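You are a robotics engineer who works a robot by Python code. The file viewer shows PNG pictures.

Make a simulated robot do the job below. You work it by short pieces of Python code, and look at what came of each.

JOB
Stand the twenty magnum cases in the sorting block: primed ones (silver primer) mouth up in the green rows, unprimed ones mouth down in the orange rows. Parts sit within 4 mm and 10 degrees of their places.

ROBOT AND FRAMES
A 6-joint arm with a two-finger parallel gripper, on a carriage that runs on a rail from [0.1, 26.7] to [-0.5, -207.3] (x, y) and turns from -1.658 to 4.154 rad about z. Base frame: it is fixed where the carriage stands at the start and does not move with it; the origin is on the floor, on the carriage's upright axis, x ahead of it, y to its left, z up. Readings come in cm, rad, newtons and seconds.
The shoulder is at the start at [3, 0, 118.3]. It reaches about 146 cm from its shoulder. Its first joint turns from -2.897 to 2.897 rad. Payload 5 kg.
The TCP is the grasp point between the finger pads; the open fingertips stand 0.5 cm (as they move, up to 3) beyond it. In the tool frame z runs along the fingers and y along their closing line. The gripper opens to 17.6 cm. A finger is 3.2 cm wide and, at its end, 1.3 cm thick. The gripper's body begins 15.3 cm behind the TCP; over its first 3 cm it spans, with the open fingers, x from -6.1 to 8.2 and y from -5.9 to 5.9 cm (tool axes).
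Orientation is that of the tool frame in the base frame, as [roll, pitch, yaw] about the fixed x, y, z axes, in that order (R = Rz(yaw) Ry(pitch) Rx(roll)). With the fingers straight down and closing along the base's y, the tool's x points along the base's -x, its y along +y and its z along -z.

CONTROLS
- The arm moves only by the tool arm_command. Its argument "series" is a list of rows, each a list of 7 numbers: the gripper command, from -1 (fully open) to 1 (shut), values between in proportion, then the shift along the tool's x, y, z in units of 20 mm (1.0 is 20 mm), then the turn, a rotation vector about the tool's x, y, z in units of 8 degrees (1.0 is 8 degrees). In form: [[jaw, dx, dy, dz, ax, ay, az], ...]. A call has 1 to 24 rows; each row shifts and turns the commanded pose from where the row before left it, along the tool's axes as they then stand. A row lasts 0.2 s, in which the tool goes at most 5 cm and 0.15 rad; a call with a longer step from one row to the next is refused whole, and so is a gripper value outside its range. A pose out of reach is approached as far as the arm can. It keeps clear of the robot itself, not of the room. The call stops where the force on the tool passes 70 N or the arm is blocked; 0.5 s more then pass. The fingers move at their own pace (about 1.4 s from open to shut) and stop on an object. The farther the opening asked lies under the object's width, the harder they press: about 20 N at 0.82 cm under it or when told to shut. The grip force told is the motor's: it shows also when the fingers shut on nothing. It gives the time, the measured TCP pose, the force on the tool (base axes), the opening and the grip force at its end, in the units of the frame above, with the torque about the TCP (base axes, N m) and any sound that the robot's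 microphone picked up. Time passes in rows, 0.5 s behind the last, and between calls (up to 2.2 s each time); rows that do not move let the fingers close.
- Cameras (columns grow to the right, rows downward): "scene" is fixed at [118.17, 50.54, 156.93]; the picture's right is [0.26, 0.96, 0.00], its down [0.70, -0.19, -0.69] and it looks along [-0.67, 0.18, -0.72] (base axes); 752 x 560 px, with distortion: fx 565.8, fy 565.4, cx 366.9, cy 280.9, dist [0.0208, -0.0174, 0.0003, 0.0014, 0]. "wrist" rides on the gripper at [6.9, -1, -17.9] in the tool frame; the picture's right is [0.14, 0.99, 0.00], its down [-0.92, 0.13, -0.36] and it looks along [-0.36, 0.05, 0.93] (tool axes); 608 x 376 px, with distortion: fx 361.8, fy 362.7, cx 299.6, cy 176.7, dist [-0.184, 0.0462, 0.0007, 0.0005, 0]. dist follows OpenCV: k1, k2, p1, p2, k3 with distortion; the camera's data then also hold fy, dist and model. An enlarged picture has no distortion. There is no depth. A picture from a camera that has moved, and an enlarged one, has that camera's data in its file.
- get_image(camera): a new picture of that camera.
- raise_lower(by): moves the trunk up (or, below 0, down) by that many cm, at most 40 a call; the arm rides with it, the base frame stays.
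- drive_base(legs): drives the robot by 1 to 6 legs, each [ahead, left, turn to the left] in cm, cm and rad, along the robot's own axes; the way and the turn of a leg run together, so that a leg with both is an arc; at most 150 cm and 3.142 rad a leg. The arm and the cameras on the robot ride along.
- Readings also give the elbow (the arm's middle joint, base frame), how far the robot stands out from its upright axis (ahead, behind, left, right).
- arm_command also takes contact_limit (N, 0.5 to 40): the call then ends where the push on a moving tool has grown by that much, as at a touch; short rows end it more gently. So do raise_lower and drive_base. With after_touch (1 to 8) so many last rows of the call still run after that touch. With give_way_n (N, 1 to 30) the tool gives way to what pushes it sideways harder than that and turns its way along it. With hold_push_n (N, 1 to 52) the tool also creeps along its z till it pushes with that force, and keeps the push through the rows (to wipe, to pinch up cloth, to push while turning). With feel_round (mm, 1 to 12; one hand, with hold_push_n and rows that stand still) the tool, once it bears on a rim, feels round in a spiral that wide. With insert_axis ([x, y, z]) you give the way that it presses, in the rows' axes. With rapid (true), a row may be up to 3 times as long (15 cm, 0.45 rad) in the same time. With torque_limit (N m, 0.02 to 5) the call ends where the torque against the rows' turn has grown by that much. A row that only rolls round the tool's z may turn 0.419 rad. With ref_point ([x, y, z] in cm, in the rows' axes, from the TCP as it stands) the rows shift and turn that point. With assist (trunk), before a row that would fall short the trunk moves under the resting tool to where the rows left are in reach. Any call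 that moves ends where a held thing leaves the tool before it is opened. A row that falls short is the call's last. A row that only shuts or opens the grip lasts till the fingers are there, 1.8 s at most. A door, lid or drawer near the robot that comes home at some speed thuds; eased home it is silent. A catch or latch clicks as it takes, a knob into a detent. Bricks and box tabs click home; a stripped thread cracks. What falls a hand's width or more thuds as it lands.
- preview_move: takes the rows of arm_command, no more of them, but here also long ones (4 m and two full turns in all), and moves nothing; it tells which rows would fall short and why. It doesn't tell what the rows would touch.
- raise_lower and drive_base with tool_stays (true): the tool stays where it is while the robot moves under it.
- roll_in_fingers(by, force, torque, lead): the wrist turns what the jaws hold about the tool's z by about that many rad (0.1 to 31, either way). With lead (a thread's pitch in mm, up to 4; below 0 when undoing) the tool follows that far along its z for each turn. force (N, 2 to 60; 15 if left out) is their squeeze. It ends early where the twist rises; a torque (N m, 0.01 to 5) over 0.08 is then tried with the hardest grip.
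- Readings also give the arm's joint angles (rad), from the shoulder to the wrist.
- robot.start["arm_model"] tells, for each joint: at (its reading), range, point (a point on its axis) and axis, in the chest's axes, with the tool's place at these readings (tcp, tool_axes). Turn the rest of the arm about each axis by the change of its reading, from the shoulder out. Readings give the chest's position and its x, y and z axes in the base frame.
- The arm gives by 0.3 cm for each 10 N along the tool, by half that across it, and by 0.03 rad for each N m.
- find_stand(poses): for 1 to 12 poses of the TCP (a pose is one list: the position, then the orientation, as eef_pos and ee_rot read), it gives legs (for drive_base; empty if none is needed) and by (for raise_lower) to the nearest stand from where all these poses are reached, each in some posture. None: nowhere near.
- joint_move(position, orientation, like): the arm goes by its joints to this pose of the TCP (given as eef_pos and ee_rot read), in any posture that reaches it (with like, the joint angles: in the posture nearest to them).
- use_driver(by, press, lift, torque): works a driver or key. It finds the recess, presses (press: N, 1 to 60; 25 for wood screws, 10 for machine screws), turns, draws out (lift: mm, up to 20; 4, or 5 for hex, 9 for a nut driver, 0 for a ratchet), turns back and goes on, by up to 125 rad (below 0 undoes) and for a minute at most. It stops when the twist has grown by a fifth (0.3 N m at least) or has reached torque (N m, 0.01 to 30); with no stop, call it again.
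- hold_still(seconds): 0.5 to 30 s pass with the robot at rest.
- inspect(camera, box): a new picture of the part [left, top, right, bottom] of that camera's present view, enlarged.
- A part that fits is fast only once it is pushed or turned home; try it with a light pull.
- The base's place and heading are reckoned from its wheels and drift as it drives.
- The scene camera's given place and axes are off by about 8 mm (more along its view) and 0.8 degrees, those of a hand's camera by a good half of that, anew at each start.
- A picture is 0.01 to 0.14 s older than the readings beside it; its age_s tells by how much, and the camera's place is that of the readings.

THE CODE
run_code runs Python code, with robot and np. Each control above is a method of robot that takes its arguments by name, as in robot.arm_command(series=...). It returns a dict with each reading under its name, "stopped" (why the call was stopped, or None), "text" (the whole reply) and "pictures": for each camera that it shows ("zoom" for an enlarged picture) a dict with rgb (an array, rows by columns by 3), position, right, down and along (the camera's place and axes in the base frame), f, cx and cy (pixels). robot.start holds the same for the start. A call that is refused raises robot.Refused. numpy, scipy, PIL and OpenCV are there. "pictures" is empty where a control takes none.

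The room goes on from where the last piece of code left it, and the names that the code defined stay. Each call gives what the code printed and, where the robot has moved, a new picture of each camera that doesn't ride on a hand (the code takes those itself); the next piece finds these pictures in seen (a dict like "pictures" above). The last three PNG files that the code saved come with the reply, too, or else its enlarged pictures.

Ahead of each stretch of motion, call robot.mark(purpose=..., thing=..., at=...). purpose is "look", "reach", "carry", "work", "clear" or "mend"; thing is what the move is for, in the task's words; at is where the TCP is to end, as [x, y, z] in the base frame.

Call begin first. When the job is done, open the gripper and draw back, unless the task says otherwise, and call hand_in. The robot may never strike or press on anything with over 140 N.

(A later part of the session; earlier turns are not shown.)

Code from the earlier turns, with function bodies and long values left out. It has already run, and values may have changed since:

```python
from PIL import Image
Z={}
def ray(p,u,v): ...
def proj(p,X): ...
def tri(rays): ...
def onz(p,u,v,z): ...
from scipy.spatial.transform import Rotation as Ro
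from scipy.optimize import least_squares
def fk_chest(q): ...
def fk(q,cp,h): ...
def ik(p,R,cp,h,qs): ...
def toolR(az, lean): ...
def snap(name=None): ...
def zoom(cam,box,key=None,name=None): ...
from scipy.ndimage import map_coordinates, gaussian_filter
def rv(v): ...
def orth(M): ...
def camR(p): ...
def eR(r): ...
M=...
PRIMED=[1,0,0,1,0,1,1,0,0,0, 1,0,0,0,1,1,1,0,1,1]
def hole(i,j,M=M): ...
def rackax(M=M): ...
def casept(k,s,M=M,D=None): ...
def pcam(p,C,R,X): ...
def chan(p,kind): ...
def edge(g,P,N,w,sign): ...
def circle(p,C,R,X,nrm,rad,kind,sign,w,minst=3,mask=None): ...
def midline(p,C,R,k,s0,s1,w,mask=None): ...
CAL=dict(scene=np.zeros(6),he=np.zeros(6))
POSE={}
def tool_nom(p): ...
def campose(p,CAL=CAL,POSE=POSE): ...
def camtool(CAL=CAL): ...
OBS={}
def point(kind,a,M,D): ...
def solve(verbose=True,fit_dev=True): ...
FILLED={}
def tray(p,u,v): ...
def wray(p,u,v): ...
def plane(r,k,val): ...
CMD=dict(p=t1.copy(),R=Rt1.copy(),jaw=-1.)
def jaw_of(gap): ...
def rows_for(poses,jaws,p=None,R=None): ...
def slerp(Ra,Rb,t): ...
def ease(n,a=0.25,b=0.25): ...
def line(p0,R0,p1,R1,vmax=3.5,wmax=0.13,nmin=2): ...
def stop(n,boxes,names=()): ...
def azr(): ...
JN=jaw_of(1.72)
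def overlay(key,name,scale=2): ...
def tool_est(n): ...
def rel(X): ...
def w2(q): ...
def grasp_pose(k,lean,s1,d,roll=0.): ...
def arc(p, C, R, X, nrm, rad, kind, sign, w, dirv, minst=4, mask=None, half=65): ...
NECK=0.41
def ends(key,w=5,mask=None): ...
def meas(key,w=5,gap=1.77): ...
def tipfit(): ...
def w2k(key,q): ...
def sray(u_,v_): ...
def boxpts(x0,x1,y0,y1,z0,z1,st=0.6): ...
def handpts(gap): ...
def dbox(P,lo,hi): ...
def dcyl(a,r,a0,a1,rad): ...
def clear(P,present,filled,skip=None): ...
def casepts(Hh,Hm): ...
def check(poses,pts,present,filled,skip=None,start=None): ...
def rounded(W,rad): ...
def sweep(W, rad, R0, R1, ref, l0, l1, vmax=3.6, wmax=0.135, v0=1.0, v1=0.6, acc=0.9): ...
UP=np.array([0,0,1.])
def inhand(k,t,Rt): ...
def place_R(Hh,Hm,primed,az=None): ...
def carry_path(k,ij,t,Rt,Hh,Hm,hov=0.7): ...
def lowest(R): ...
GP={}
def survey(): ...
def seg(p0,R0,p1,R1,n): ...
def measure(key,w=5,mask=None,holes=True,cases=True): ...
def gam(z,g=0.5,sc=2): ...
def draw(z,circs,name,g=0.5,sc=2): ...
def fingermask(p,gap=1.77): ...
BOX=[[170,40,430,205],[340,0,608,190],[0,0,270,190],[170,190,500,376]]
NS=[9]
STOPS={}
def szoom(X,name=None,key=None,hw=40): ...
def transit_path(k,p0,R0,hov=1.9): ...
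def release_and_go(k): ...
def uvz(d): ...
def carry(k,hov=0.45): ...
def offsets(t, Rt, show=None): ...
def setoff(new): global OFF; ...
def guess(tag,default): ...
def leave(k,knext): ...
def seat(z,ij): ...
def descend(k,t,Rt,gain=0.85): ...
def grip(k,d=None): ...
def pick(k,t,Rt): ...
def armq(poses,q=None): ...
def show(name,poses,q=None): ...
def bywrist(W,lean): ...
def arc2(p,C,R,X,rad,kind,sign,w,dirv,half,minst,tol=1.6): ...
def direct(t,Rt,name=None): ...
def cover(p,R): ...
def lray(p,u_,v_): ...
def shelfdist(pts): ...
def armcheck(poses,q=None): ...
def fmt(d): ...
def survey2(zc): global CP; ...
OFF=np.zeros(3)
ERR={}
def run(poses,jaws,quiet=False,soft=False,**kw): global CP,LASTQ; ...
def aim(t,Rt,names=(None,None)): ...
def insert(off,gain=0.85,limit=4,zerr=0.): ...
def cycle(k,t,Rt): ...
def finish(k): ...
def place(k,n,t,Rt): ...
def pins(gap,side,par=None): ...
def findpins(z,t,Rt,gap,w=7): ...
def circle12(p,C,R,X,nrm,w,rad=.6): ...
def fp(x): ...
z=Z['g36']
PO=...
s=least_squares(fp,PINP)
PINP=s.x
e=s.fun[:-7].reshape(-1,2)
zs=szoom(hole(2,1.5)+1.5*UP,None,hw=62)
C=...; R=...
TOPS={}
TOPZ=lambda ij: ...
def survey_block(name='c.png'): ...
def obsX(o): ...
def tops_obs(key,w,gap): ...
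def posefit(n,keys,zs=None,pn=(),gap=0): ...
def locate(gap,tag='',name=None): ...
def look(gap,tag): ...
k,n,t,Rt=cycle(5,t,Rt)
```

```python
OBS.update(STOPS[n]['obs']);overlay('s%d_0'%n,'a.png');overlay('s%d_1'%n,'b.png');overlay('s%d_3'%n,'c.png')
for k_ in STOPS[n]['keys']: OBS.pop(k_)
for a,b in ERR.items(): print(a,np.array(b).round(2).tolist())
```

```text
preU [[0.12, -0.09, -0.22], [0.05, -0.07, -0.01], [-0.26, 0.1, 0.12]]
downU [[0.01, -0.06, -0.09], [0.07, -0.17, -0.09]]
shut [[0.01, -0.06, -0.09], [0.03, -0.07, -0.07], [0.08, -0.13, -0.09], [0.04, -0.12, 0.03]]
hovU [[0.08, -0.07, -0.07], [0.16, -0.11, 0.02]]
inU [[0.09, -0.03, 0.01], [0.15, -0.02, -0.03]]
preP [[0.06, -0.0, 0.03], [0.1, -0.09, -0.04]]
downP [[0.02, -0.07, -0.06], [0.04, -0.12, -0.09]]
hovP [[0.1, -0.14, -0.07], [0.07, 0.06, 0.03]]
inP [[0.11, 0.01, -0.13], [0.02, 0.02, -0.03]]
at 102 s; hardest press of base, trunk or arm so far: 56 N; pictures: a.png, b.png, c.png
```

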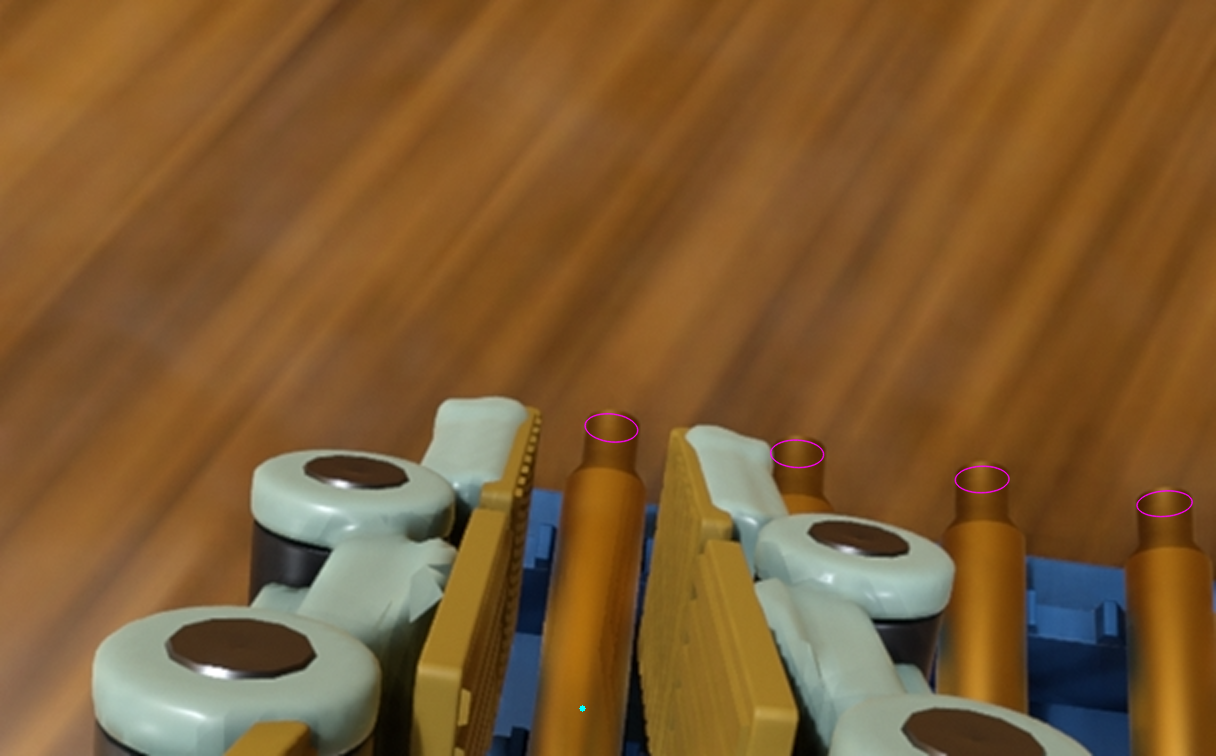

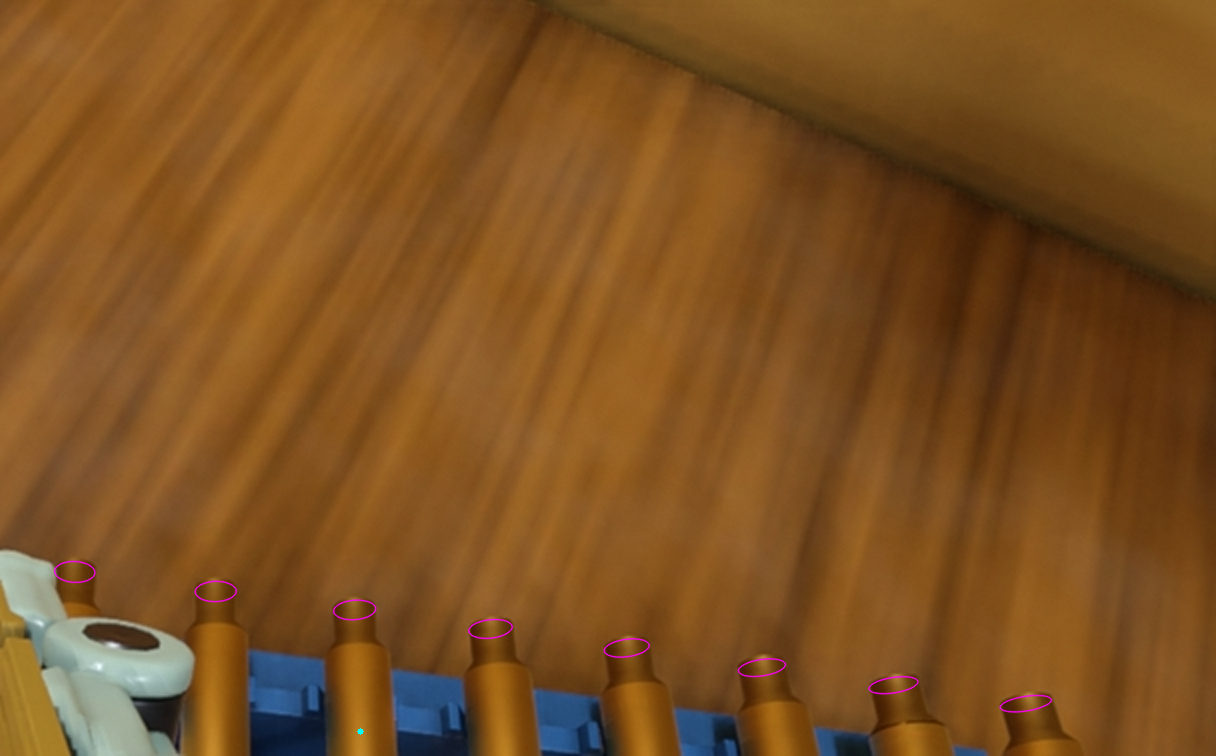

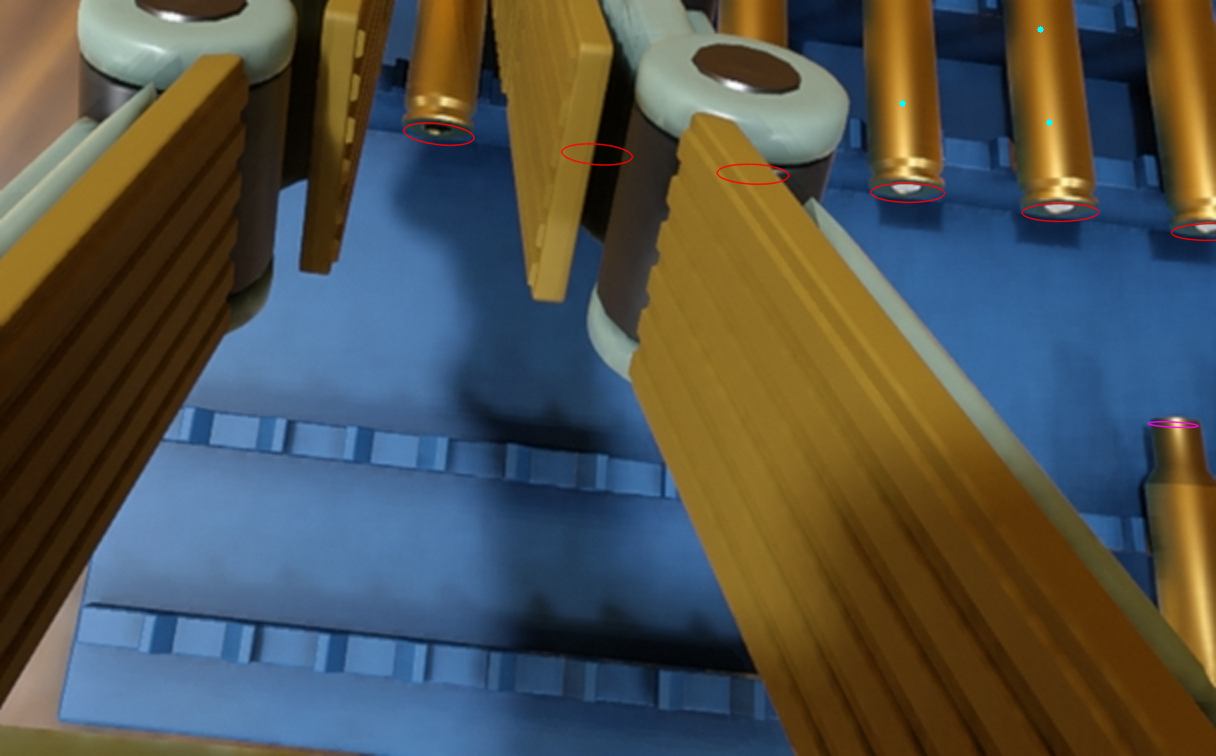

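```python
def endline(p,C,R,k,head,w,mask):
    u,v=rackax();X=casept(k,0 if head else M['L']);rad=.655 if head else NECK;o=-u if head else u
    if (X-C)@R[:,2]<3: return None
    dv=(C-X)/np.linalg.norm(C-X)
    if abs(dv@u)>0.85: return None
    q=pcam(p,C,R,np.array([X,X+o]));d=(q[1]-q[0])/np.linalg.norm(q[1]-q[0]);H,Wd=p['rgb'].shape[:2]
    if not(12<q[0,0]<Wd-12 and 12<q[0,1]<H-12): return None
    th=np.linspace(0,2*np.pi,60,endpoint=False);P0=pcam(p,C,R,X+rad*(np.outer(np.cos(th),v)+np.outer(np.sin(th),UP)))
    T=np.roll(P0,-1,0)-np.roll(P0,1,0);N=np.c_[T[:,1],-T[:,0]];N/=np.linalg.norm(N,axis=1)[:,None];N*=np.sign(((P0-q[0])*N).sum(1))[:,None]
    side=np.array([d[1],-d[0]]);l=(P0-q[0])@side;sel=(N@d>0.3)&(np.abs(l)<0.55*np.abs(l).max())
    if sel.sum()<5: return None
    P=P0[sel];D=np.tile(d,(len(P),1));off,st,ok=edge(chan(p,'rb'),P,D,w,-1);ok&=(st>15)&~mask(P)
    if ok.sum()<0.8*len(P): return None
    m=np.median(off[ok]);B=P[ok]+(m+3)*d
    if np.median(np.abs(off[ok]-m))>0.5 or np.median(map_coordinates(chan(p,'rb'),[B[:,1],B[:,0]],order=1,mode='nearest'))>0: return None
    return ('case',(k,0 if head else -1),q[0]+m*d,d,0.35+0.012*p['f']/np.linalg.norm(X-C))
def meas(key,w=5,gap=1.77):
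    p=Z[key];mk=fingermask(p,gap);a=measure(key,w,mk);ends(key,w,mk);C,R=campose(p);have={o[1] for o in OBS[key] if o[0]=='case'}
    for k in range(20):
        if p['present'][k]:
            for head in (True,False):
                if (k,0 if head else -1) in have: continue
                o=endline(p,C,R,k,head,w,mk)
                if o: OBS[key].append(o)
    return a
BOX=[[170,75,430,240],[340,0,608,190],[0,0,270,190],[170,190,500,376],[340,110,608,290]]
# check of the new marks on a stop that was well located
for m in (31,32):
    e=[]
    for key in STOPS[m]['keys']:
        p=Z[key];C,R=campose(p)
        for kk in range(20):
            for head in (True,False):
                o=endline(p,C,R,kk,head,5,fingermask(p)) if p['present'][kk] else None
                if o: X=obsX(o);e.append((head,(o[2]-pcam(p,C,R,X)[0])@o[3]*np.linalg.norm(X-C)/p['f']))
    print(m,[(h,len([1 for a,b in e if a==h]),np.round(np.mean([b for a,b in e if a==h]),3),np.round(np.std([b for a,b in e if a==h]),3)) for h in (True,False)])
ERR['preU'].pop();n,t,Rt=look(1.75,'preU');print(uvz(grasp_pose(11,*GP[11])[0]-t))
OBS.update(STOPS[n]['obs']);overlay('s%d_0'%n,'a.png');overlay('s%d_4'%n,'b.png')
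for k_ in STOPS[n]['keys']: OBS.pop(k_)
```

```text
31 [(True, 13, np.float64(0.027), np.float64(0.011)), (False, 7, np.float64(-0.061), np.float64(0.006))]
32 [(True, 13, np.float64(0.031), np.float64(0.012)), (False, 8, np.float64(-0.068), np.float64(0.007))]
stop 43 preU est-cmd [-0.332  0.179  0.219] [-2.  3.  4.] sd [0.036 0.074 0.04 ] rms 0.52 hole/top/end/line/pin [0, 0, 0, 12, 0] dpose [-0.11 -0.05  0.04]
[-0.298  0.232 -2.119]
at 102 s; hardest press of base, trunk or arm so far: 56 N; pictures: a.png, b.png
```

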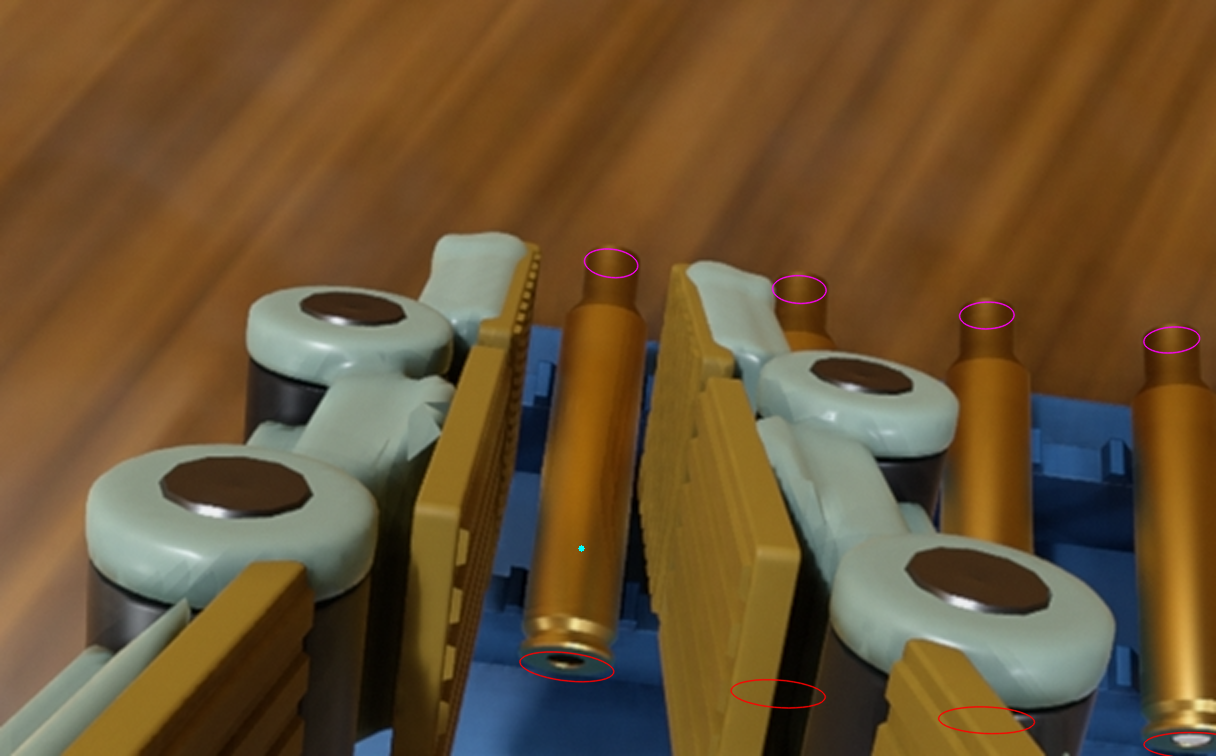

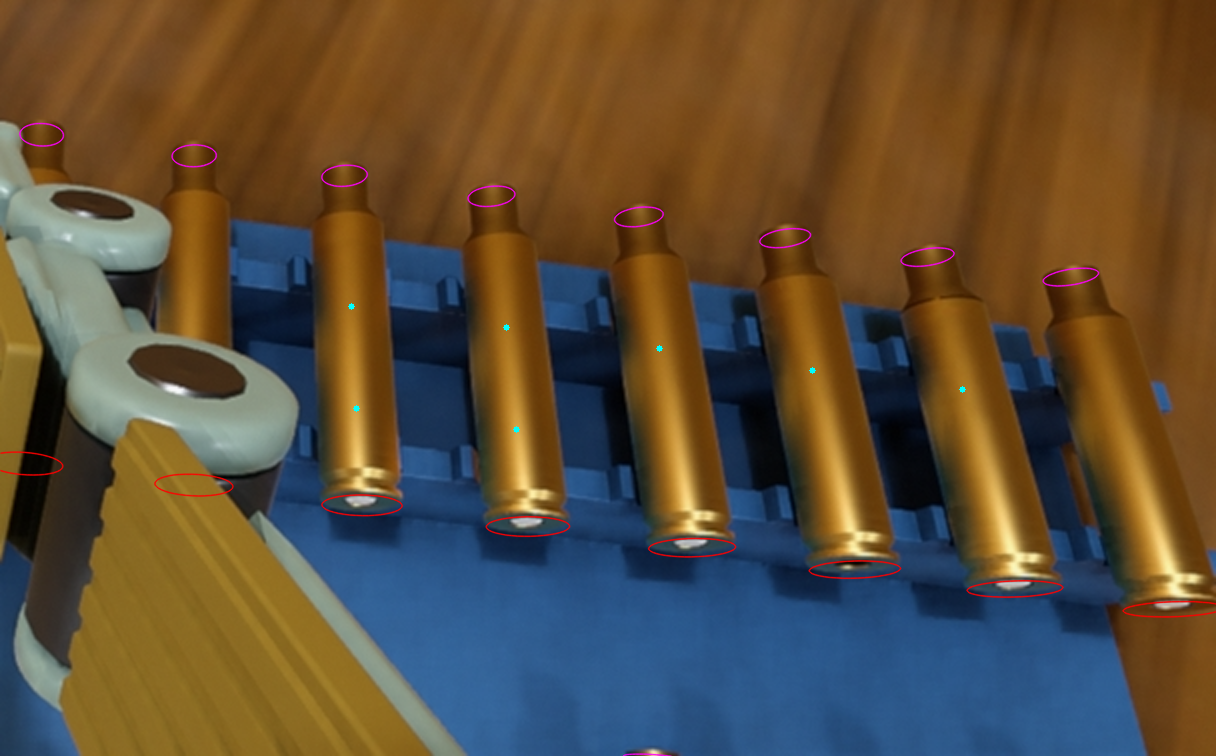

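```python
_endline=endline
def endline(p,C,R,k,head,w,mask):
    u,v=rackax();X=casept(k,0 if head else M['L']);s=p['f']/np.linalg.norm(X-C);dv=(C-X)/np.linalg.norm(C-X)
    if head and (X-C)@R[:,2]>3 and -dv@u>0.14:
        q=pcam(p,C,R,np.array([X,X+v*.42,X+UP*.42]));H,Wd=p['rgb'].shape[:2];c=q[0].copy();A=np.c_[q[1]-q[0],q[2]-q[0]]
        if 20<c[0]<Wd-20 and 14<c[1]<H-14 and not mask(np.array([c,q[1],2*c-q[1]])).any():
            S=A@A.T+np.eye(2)*1.5;yy,xx=np.mgrid[0:H,0:Wd][:,int(c[1])-13:int(c[1])+14,int(c[0])-19:int(c[0])+20];a=p['rgb'][yy,xx].astype(float)
            g=a.min(2) if PRIMED[k] else -a.max(2)
            for gw in (4.,2.,1.2,1.,1.):
                D=np.stack([xx-c[0],yy-c[1]],-1);m=np.einsum('...i,ij,...j',D,np.linalg.inv(S+np.eye(2)*(gw-1)*6),D)<1
                hi=np.percentile(g[m],96);lo=np.percentile(g[m],35);wt=np.clip(g-(hi+lo)/2,0,None)*m
                if wt.sum()<=0: break
                c=np.array([(wt*xx).sum(),(wt*yy).sum()])/wt.sum()
            area=(wt>0).sum()/(np.pi*abs(np.linalg.det(A))*(.25/.42)**2)
            if hi-lo>(50 if PRIMED[k] else 22) and .45<area<1.6 and np.linalg.norm(c-q[0])<w+1: return ('case',(k,0),c,None,0.4+0.015*s)
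    o=_endline(p,C,R,k,head,w,mask)
    return o and (o[0],o[1],o[2]-o[3]*s*(0.03 if head else -0.065),o[3],o[4])
e=[]
for m in (31,32,21):
    for key in STOPS[m]['keys']:
        p=Z[key];C,R=campose(p)
        for kk in range(20):
            o=endline(p,C,R,kk,True,5,fingermask(p)) if p['present'][kk] else None
            if o and o[3] is None: X=obsX(o);e.append([PRIMED[kk],*((o[2]-pcam(p,C,R,X)[0])*np.linalg.norm(X-C)/p['f'])])
e=np.array(e);print([(pr,(e[:,0]==pr).sum(),e[e[:,0]==pr,1:].mean(0),e[e[:,0]==pr,1:].std(0)) for pr in (0,1)])
ERR['preU'].pop();n,t,Rt=look(1.75,'preU');print(uvz(grasp_pose(11,*GP[11])[0]-t))
_descend=descend
def descend(k,t,Rt):
    tg,Rg=grasp_pose(k,*GP[k]);d=uvz(tg-t)
    if abs(d[1])>0.16 or abs(d[0])>0.28:
        setoff(OFF+0.75*(t-CMD['p']));p=tg+1.35*UP;run(seg(CMD['p'],CMD['R'],p,CMD['R'],2),JN,quiet=True,contact_limit=3)
        n,t,Rt=look(1.75,'pre2');print('to go',uvz(tg-t));return _descend(k,t,Rt,np.array([.9,.9,.8]))
    return _descend(k,t,Rt)
assert STOPS[n]['obs'] and sum(o[3] is None for v_ in STOPS[n]['obs'].values() for o in v_)>=3
k,n,t,Rt=cycle(11,t,Rt)
```

```text
[(0, np.int64(25), array([-0.002, -0.008]), array([0.01 , 0.005])), (1, np.int64(22), array([ 0.   , -0.006]), array([0.011, 0.007]))]
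stop 44 preU est-cmd [-0.274  0.106  0.176] [-2.  3.  4.] sd [0.011 0.018 0.032] rms 0.58 hole/top/end/line/pin [0, 0, 10, 15, 0] dpose [-0.05 -0.13 -0.  ]
[-0.207  0.208 -2.076]
stop 45 pre2 est-cmd [ 0.042 -0.124 -0.036] [-2.  3.  5.] sd [0.01  0.015 0.028] rms 0.63 hole/top/end/line/pin [0, 0, 9, 17, 0] dpose [ 0.01 -0.13  0.08]
to go [ 0.13   0.011 -1.314]
down: force [0.0, -0.6, -0.2] gap 1.72 0.0
stop 46 downU est-cmd [ 0.144  0.117 -0.001] [-1.  3.  4.] sd [0.009 0.015 0.028] rms 0.58 hole/top/end/line/pin [0, 0, 9, 15, 0] dpose [-0.04 -0.03 -0.03]
to go [-0.05  -0.179  0.001] deeper at lug -0.05
shut: gap 1.32 grip 19.5 force [-0.3, 0.7, 0.4]
stop 47 shut est-cmd [-0.004 -0.008 -0.056] [-1.  1.  3.] sd [0.015 0.024 0.042] rms 0.65 hole/top/end/line/pin [0, 0, 7, 14, 0] dpose [-0.05 -0.04 -0.03]
in hand [-2.447  0.02   0.976] [ 2.233 -0.     5.649]
carry 17 {'rail': 1.08, 'lying': 0.53, 'block': 2.83, 'standing': 1.35} {'rail': 1.05, 'lying': 1.94, 'block': 0.46, 'standing': 1.48}
carried: gap 1.32 force [0.4, 0.3, -1.3] [-0.627, 0.813, 0.0, 1.754, -0.806, 1.115, 2.555]
stop 48 hovU est-cmd [-0.003  0.042 -0.248] [ 1. -1.  1.] sd [0.009 0.009 0.011] rms 0.34 hole/top/end/line/pin [15, 0, 0, 0, 4] dpose [ 0.07  0.   -0.01]
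  top-hole [-0.001  0.044  6.815] low-hole [0.007 0.047 0.203] | scene [ 0.069 -0.032  0.   ] wrist top [0.021 0.014 0.001] wrist low None
  off [0.04  0.031 0.203]
insert: force [0.1, -0.5, -0.3] gap 1.32 z 82.58 of 82.46
stop 49 inU est-cmd [-0.123  0.045  0.152] [ 2. -0.  3.] sd [0.015 0.012 0.017] rms 0.22 hole/top/end/line/pin [3, 0, 0, 0, 4] dpose [ 0.01  0.05 -0.07]
  in hole [-0.14   0.037 -1.927]
transit 12 {'plate': 2.66, 'rail': 1.73, 'lying': 0.67, 'block': 1.95, 'standing': 0.45}
arrived: gap 1.71 force [0.2, 1.0, 0.1] [-0.593, 1.052, 0.0, 1.086, -0.463, 1.318, 2.295]
stop 50 preP est-cmd [-0.136  0.109 -0.003] [-5. -2.  4.] sd [0.007 0.008 0.008] rms 1.14 hole/top/end/line/pin [0, 0, 9, 20, 4] dpose [-0.15 -0.04 -0.01]
NEXT 6 to go [-0.154  0.081 -1.897]
new or moved or hidden tops {(1, 2): (-0.09, 0.0)} | block shift px [-0.119  0.383]
at 114 s; hardest press of base, trunk or arm so far: 56 N; pictures: scene, a.png, b.png, c.png
```

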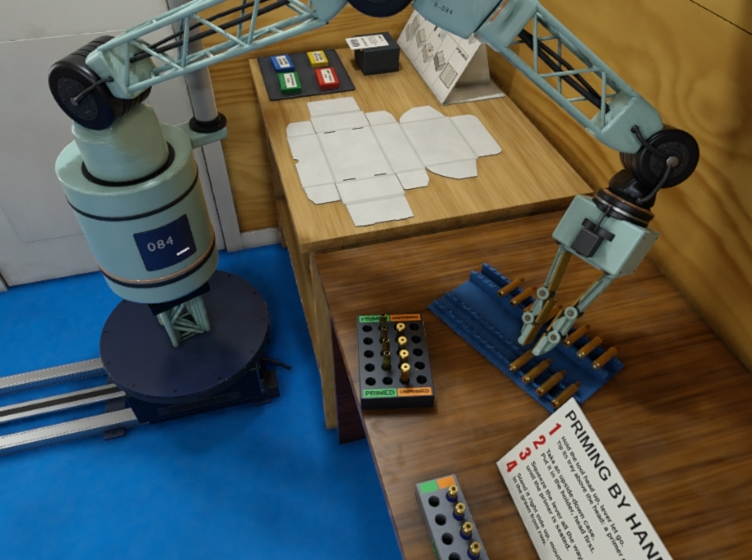

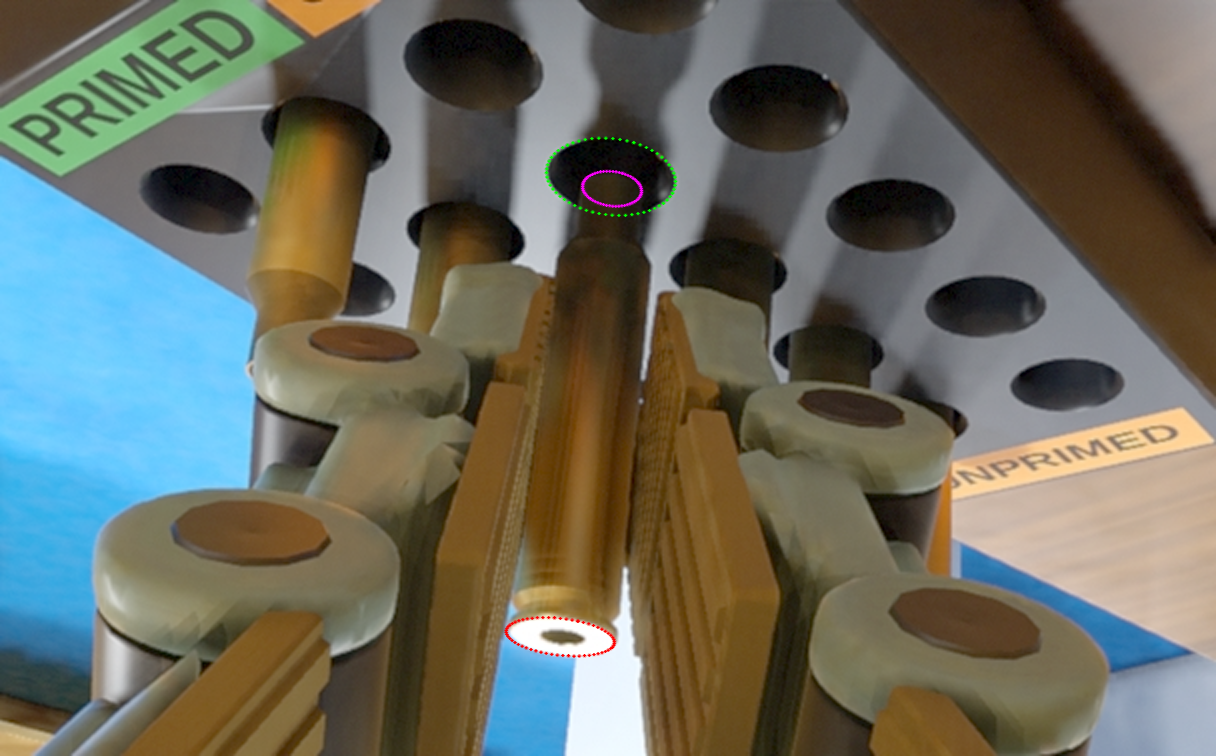

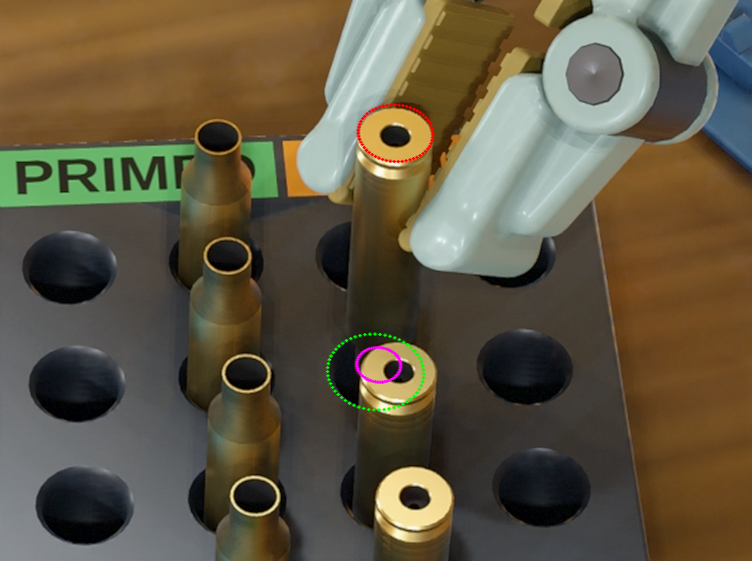

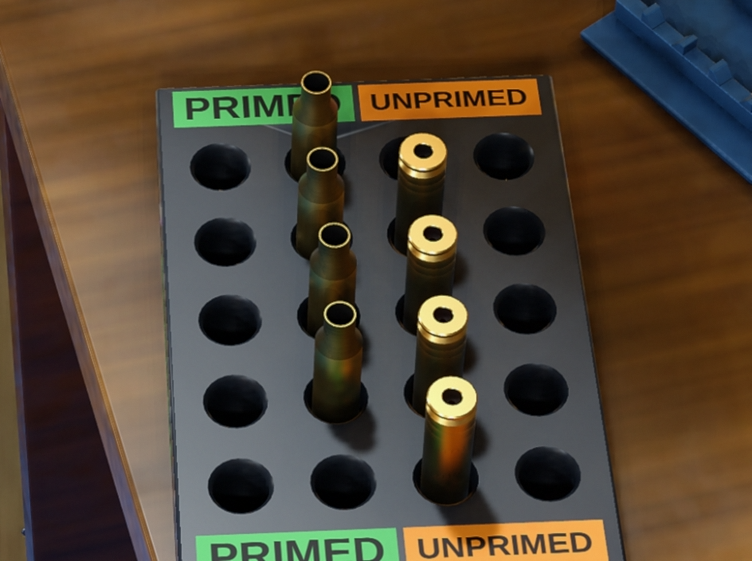

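```python
for a,b in ERR.items(): print(a,np.array(b).round(2).tolist())
def steady(tag):
    kind='down' if tag.startswith(('pre','down')) else 'in';a,b=ERR.get(kind+tag[-1],[])[-3:],ERR.get(kind+('P' if tag[-1]=='U' else 'U'),[])[-2:]
    return np.average(a+b,0,[1.]*len(a)+[.5]*len(b))
def guess(tag,default): return steady(tag)
def descend(k,t,Rt):
    tag='down'+'UP'[PRIMED[k]];setoff_=0.7*steady(tag)+0.3*(t-CMD['p']+OFF);assert np.abs(uvz(t-CMD['p'])[:2]).max()<0.45
    tg,Rg=grasp_pose(k,*GP[k]);setoff(setoff_);h=(CMD['p']-tg)[2];R=CMD['R']
    P=[(tg+(h-0.3)*UP,R)]+[(tg+x*UP,R) for x in np.linspace(h-0.65,0,5)]
    r=run(P,JN,quiet=True,contact_limit=3);print('down: force',r['ft_force'],'gap',r['finger_gap'],r['grasp_force'])
    n,t,Rt=look(1.75,tag);d=uvz(tg-t);lean=np.radians(abs(GP[k][0]))
    deep=d[2]+d[0]*np.tan(lean) if PRIMED[k] else (d[2]+d[0]/np.tan(lean))*np.sin(lean)/.707
    print('to go',d,'deeper at lug %.2f'%deep);return d,deep,r
k,n,t,Rt=cycle(6,t,Rt)
```

```text
preU [[0.12, -0.09, -0.22], [0.05, -0.07, -0.01], [-0.19, 0.03, 0.06]]
downU [[0.01, -0.06, -0.09], [0.07, -0.17, -0.09], [0.06, 0.01, -0.02]]
shut [[0.01, -0.06, -0.09], [0.03, -0.07, -0.07], [0.08, -0.13, -0.09], [0.04, -0.12, 0.03], [0.01, -0.04, -0.07]]
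hovU [[0.08, -0.07, -0.07], [0.16, -0.11, 0.02], [0.12, -0.05, -0.27]]
inU [[0.09, -0.03, 0.01], [0.15, -0.02, -0.03], [0.0, -0.04, -0.02]]
preP [[0.06, -0.0, 0.03], [0.1, -0.09, -0.04], [-0.05, 0.06, -0.01]]
downP [[0.02, -0.07, -0.06], [0.04, -0.12, -0.09]]
hovP [[0.1, -0.14, -0.07], [0.07, 0.06, 0.03]]
inP [[0.11, 0.01, -0.13], [0.02, 0.02, -0.03]]
pre2 [[-0.08, -0.12, -0.02]]
down: force [0.0, -0.7, 0.4] gap 1.71 0.0
stop 51 downP est-cmd [-0.04  -0.075 -0.075] [-4. -1.  4.] sd [0.006 0.006 0.008] rms 1.04 hole/top/end/line/pin [0, 0, 9, 23, 4] dpose [-0.1   0.05  0.03]
to go [0.052 0.067 0.075] deeper at lug 0.11
shut: gap 1.32 grip 19.8 force [0.8, -0.1, 0.1]
stop 52 shut est-cmd [-0.037 -0.077 -0.061] [-4. -1.  4.] sd [0.006 0.006 0.008] rms 0.98 hole/top/end/line/pin [0, 0, 8, 17, 4] dpose [-0.1   0.05  0.04]
in hand [-3.754  0.091  5.115] [1.958 0.063 1.784]
carry 17 {'table': 2.69, 'plate': 2.13, 'rail': 1.28, 'lying': 0.58, 'standing': 1.69} {'table': 2.79, 'plate': 2.23, 'rail': 0.98, 'lying': 1.96, 'block': 0.45, 'standing': 1.33}
carried: gap 1.32 force [0.6, 0.3, 0.1] [0.192, 0.923, 0.0, 1.646, 0.953, 1.323, 0.541]
stop 53 hovP est-cmd [0.162 0.102 0.142] [-6. -3. -3.] sd [0.017 0.01  0.02 ] rms 0.65 hole/top/end/line/pin [5, 9, 13, 13, 4] dpose [ 0.05 -0.06  0.14]
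  model (side,fwd) [ 0.19 -0.04] height 0.58 | head moved [ 0.059 -0.019] hole moved None
  off [0.242 0.085 0.575]
insert: force [0.6, 0.3, 0.7] gap 1.32 z 82.16 of 82.12
stop 54 inP est-cmd [ 0.08  -0.006  0.028] [-6. -2. -2.] sd [0.011 0.01  0.015] rms 0.54 hole/top/end/line/pin [6, 10, 11, 9, 4] dpose [ 0.05 -0.07 -0.03]
  in hole [-0.057 -0.073 -2.653]
transit 15 {'rail': 1.55, 'lying': 0.63, 'block': 1.69, 'standing': 0.47}
arrived: gap 1.74 force [0.7, 0.3, -0.1] [-0.271, 0.801, 0.0, 1.831, 1.269, 0.815, 0.716]
stop 55 preU est-cmd [-0.015  0.002 -0.054] [1. 0. 7.] sd [0.011 0.017 0.03 ] rms 0.70 hole/top/end/line/pin [0, 0, 9, 14, 0] dpose [-0.13  0.09  0.06]
NEXT 12 to go [-0.008  0.013 -1.846]
new or moved or hidden tops {(4, 1): (-0.0, -0.08)} | block shift px [-0.099  0.348]
at 127 s; hardest press of base, trunk or arm so far: 56 N; pictures: scene, a.png, c.png
```

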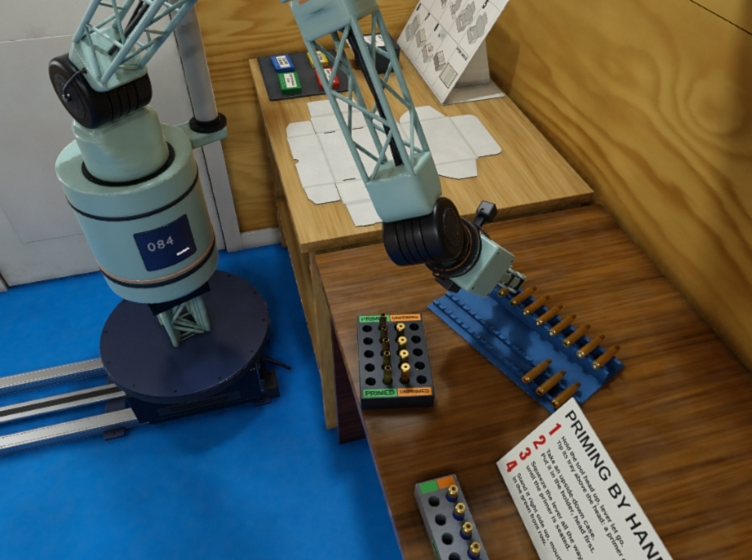

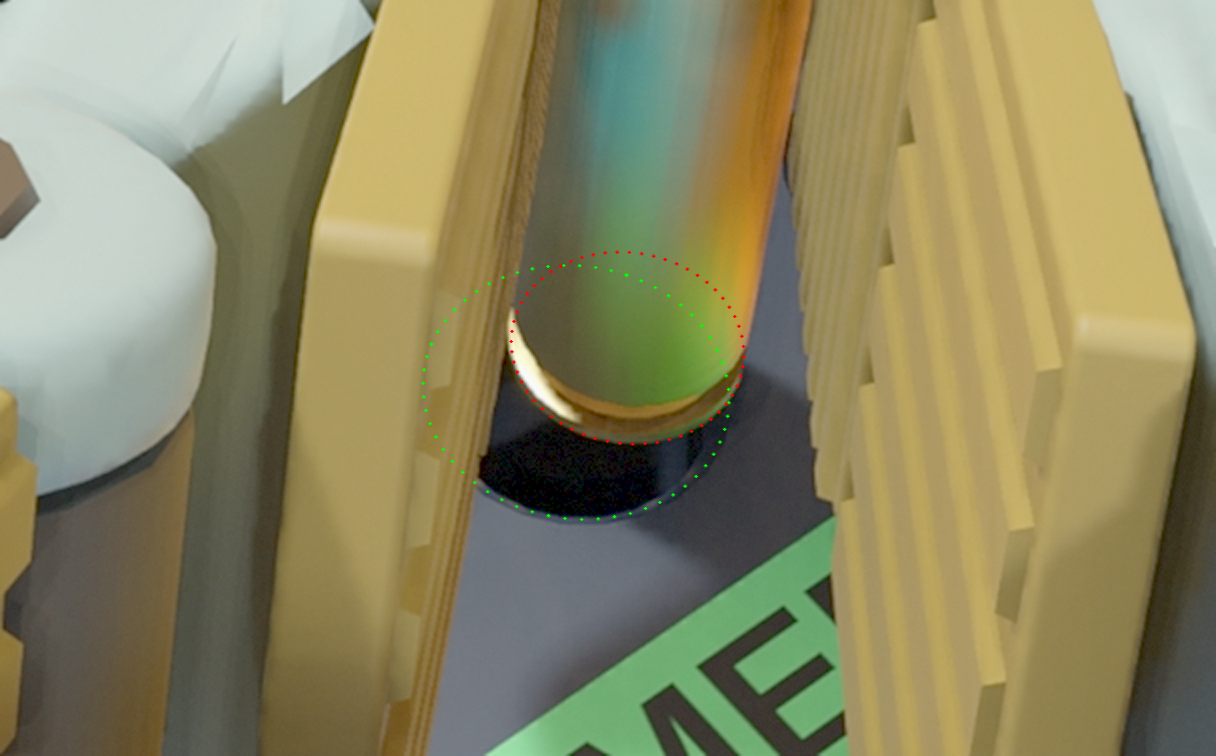

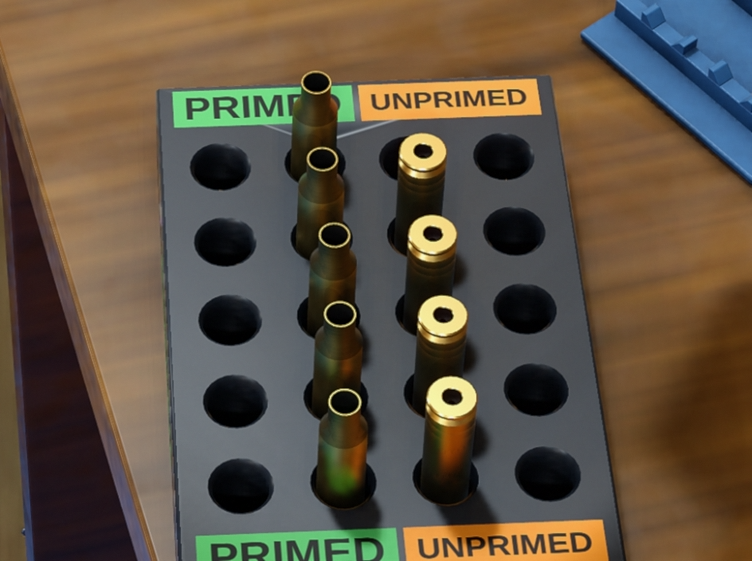

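```python
_run=run
def run(poses,jaws,quiet=False,soft=False,**kw):
    if len(poses)>8:
        jw=[jaws]*len(poses) if np.isscalar(jaws) else jaws;tx=robot.preview_move(series=rows_for(poses,jw))['text'];assert 'every row is in reach' in tx,tx
    return _run(poses,jaws,quiet,soft,**kw)
k,n,t,Rt=cycle(12,t,Rt)
OBS.update(STOPS[n]['obs']);overlay('s%d_0'%n,'a.png')
for k_ in STOPS[n]['keys']: OBS.pop(k_)
```

```text
down: force [-0.4, 0.2, 0.1] gap 1.74 0.1
stop 56 downU est-cmd [ 0.029  0.123 -0.085] [ 1. -2.  7.] sd [0.009 0.015 0.028] rms 0.55 hole/top/end/line/pin [0, 0, 9, 13, 0] dpose [-0.04 -0.1  -0.07]
to go [-0.101 -0.076  0.085] deeper at lug -0.02
shut: gap 1.34 grip 19.8 force [0.5, 0.0, 0.5]
stop 57 shut est-cmd [ 0.024  0.126 -0.12 ] [ 1. -2.  7.] sd [0.015 0.025 0.042] rms 0.56 hole/top/end/line/pin [0, 0, 7, 13, 0] dpose [-0.05 -0.1  -0.07]
in hand [-2.481 -0.073  0.851] [ 2.194 -0.067  5.528]
carry 17 {'rail': 1.21, 'lying': 0.57, 'block': 2.71, 'standing': 1.23} {'rail': 1.19, 'lying': 2.01, 'block': 0.46, 'standing': 1.48}
carried: gap 1.34 force [-0.3, 0.0, 0.0] [-0.66, 0.801, 0.0, 1.782, -0.789, 1.117, 2.583]
stop 58 hovU est-cmd [-0.108  0.03  -0.056] [ 0. -2.  1.] sd [0.011 0.009 0.012] rms 0.28 hole/top/end/line/pin [14, 0, 0, 0, 4] dpose [ 0.05  0.04 -0.14]
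  top-hole [-0.108  0.032  7.009] low-hole [-0.095  0.033  0.397] | scene [0.045 0.004 0.   ] wrist top [0.03  0.02  0.002] wrist low None
  off [-0.075  0.035  0.397]
insert: force [-0.2, -0.6, 0.3] gap 1.34 z 82.29 of 82.46
stop 59 inU est-cmd [-0.118  0.01  -0.011] [-0. -3.  0.] sd [0.015 0.012 0.017] rms 0.27 hole/top/end/line/pin [6, 0, 0, 0, 4] dpose [ 0.03 -0.   -0.03]
  in hole [-0.07   0.007 -1.97 ]
transit 16 {'rail': 1.91, 'lying': 0.91, 'block': 1.72, 'standing': 0.43}
arrived: gap 1.73 force [0.5, -0.4, -0.9] [-0.567, 1.23, 0.0, 0.555, -0.264, 1.504, 2.119]
stop 60 preP est-cmd [-0.001 -0.068  0.022] [-3. -4.  2.] sd [0.007 0.008 0.014] rms 1.37 hole/top/end/line/pin [0, 0, 11, 11, 4] dpose [-0.02  0.05  0.07]
NEXT 19 to go [ 0.061  0.029 -1.922]
new or moved or hidden tops {(0, 2): (-0.08, -0.03)} | block shift px [-0.082  0.333]
at 139 s; hardest press of base, trunk or arm so far: 56 N; pictures: scene, b.png, c.png, a.png
```

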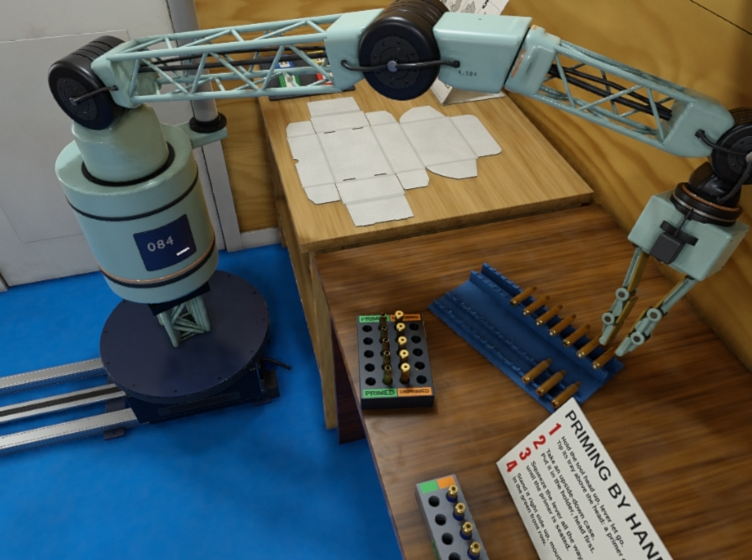

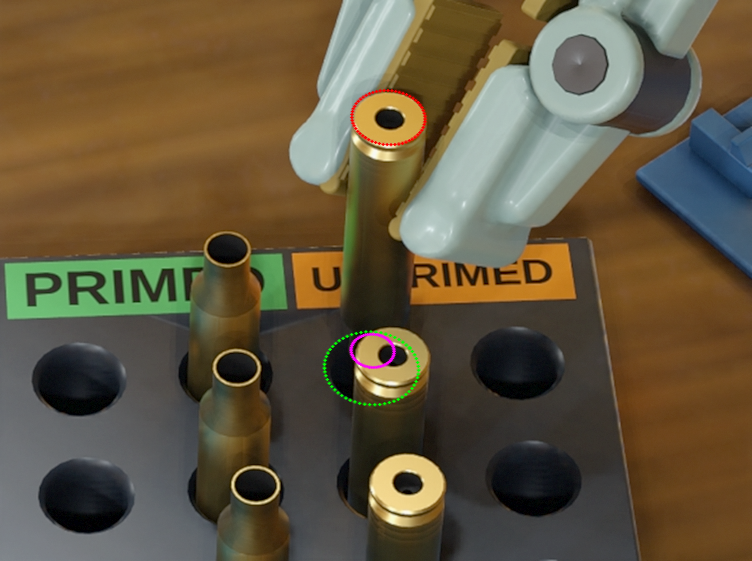

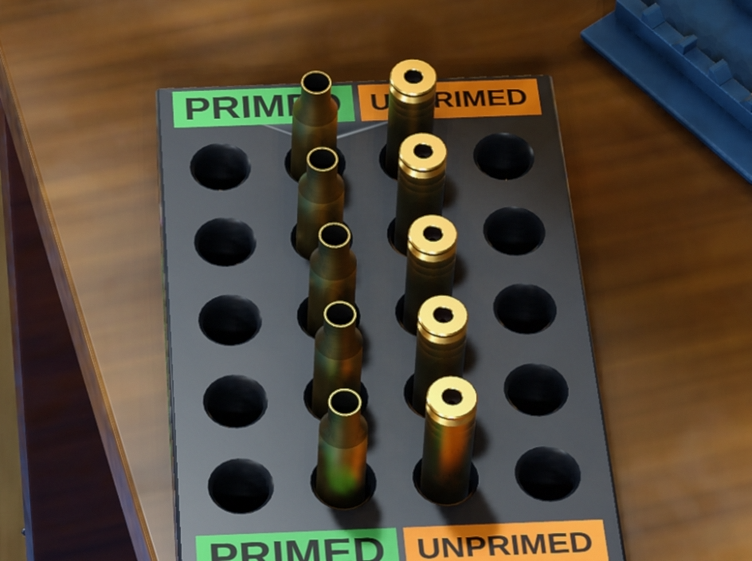

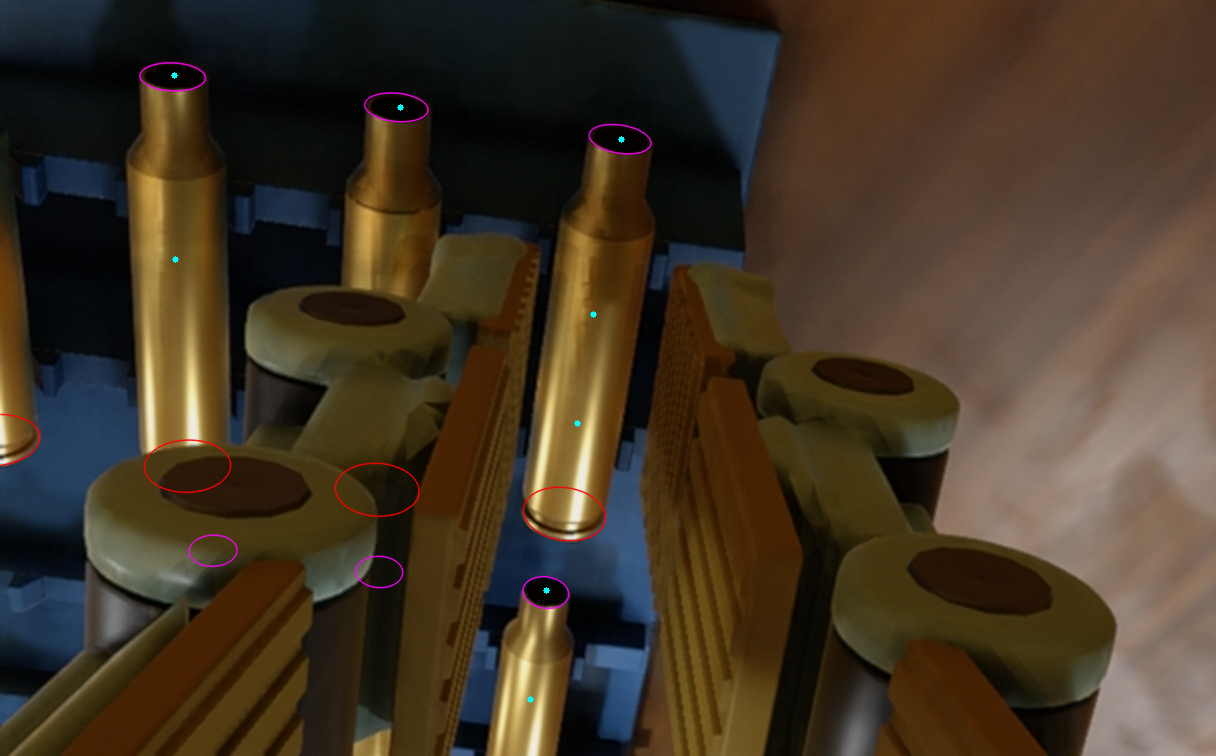

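```python
def locate(gap,tag='',name=None):
    NS[0]+=1;n=NS[0];p=snap();p['stop']=n;Z['s%d'%n]=p;keys=[]
    for i,b in enumerate(BOX):
        z=zoom('wrist',b,'s%d_%d'%(n,i));z['stop']=n;keys.append('s%d_%d'%(n,i))
    t,Rt=tool_est(n);zs=szoom(t-3.5*Rt[:,2],None,'p%d'%n,hw=50);g=1.73 if gap>1.5 else 1.315
    for w in (9,4):
        for k in keys: meas(k,w,gap);tops_obs(k,w,gap)
        pn=findpins(zs,*tool_est(n),g,w=9)
        sd,rms=posefit(n,keys,zs,pn,g)
    t,Rt=tool_est(n);cnt=[sum(1 for k in keys for o in OBS[k] if (o[0] if o[3] is None else 'line')==kd) for kd in ('hole','top','case','line')]+[len(pn)]
    e=t-CMD['p'];er=Ro.from_matrix(Rt@CMD['R'].T).as_rotvec()*1e3;STOPS[n]=dict(tag=tag,e=e,er=er,keys=keys,cmd=(CMD['p'].copy(),CMD['R'].copy()),sd=sd)
    print('stop',n,tag,'est-cmd',e,er.round(0),'sd',sd,'rms %.2f'%rms,'hole/top/end/line/pin',cnt,'dpose',POSE[n][:3].round(2))
    STOPS[n]['obs']={k:OBS.pop(k) for k in keys}
    for k in keys+['p%d'%n]:
        for a in [a for a in Z[k] if a.startswith('_')]: del Z[k][a]
    assert rms<2.0 and np.abs(POSE[n][:3]).max()<0.35
    return n,t,Rt
def pick(k,t,Rt):
    d,deep,r=descend(k,t,Rt);t0,R0=tool_est(NS[0])
    fix=abs(d[1])>0.11 or deep>0.115 or (PRIMED[k] and deep<(-0.12 if GP[k][0]>24 else -0.08)) or r['grasp_force']>0.6
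    grip(k,0.7*d if fix else None)
    zoom('wrist',[235,70,365,230],None,'b.png')
    setoff(guess('hov'+'UP'[PRIMED[k]],OFF));carry(k)
    n,t,Rt=look(1.32,'hov'+'UP'[PRIMED[k]]);return n,t,Rt
k,n,t,Rt=cycle(19,t,Rt)
```

```text
down: force [-1.2, -0.3, 0.2] gap 1.73 0.1
stop 61 downP est-cmd [-0.071  0.153  0.047] [-2. -5.  2.] sd [0.007 0.008 0.013] rms 1.19 hole/top/end/line/pin [0, 0, 11, 9, 4] dpose [-0.01  0.09  0.02]
to go [-0.169  0.003 -0.047] deeper at lug -0.10
shut: gap 1.32 grip 19.3 force [-0.3, -0.8, 1.1]
stop 62 shut est-cmd [-0.018 -0.027 -0.011] [-2. -6.  2.] sd [0.008 0.008 0.013] rms 1.21 hole/top/end/line/pin [0, 0, 10, 8, 4] dpose [-0.14  0.12  0.02]
in hand [-4.048  0.029  4.185] [2.268 0.015 2.227]
carry 18 {'rail': 1.46, 'lying': 0.86, 'standing': 1.48} {'rail': 1.01, 'lying': 2.08, 'block': 0.45, 'standing': 1.48}
carried: gap 1.28 force [0.2, -0.6, -0.2] [0.216, 0.951, 0.0, 1.894, 1.08, 1.403, 0.274]
stop 63 hovP est-cmd [ 0.1   -0.072 -0.007] [ 0.  1. -4.] sd [0.006 0.011 0.012] rms 0.64 hole/top/end/line/pin [0, 13, 16, 14, 4] dpose [ 0.18 -0.05 -0.  ]
  model (side,fwd) [ 0.051 -0.11 ] height 0.45 | head moved [0.06  0.109] hole moved [-0.027 -0.013]
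  off [0.094 0.059 0.446]
insert: force [-0.9, -1.1, 0.6] gap 1.3 z 81.69 of 81.66
stop 64 inP est-cmd [-0.007 -0.089  0.025] [-1.  0. -3.] sd [0.006 0.011 0.009] rms 0.66 hole/top/end/line/pin [0, 21, 12, 10, 4] dpose [ 0.02  0.05 -0.02]
  in hole [-0.051 -0.195 -2.39 ]
transit 14 {'rail': 1.54, 'lying': 0.63, 'block': 1.79, 'standing': 0.59}
arrived: gap 1.69 force [0.6, -0.6, -0.2] [-0.265, 0.824, 0.0, 1.761, 1.225, 0.827, 0.778]
stop 65 preU est-cmd [-0.178  0.077  0.085] [ 1. -1.  1.] sd [0.012 0.016 0.029] rms 0.73 hole/top/end/line/pin [0, 0, 7, 15, 0] dpose [ 0.06 -0.07  0.19]
NEXT 13 to go [-0.142  0.132 -1.985]
new or moved or hidden tops {(0, 0): (-0.03, -0.03)} | block shift px [-0.075  0.369]
at 152 s; hardest press of base, trunk or arm so far: 56 N; pictures: scene, b.png, a.png, c.png
```

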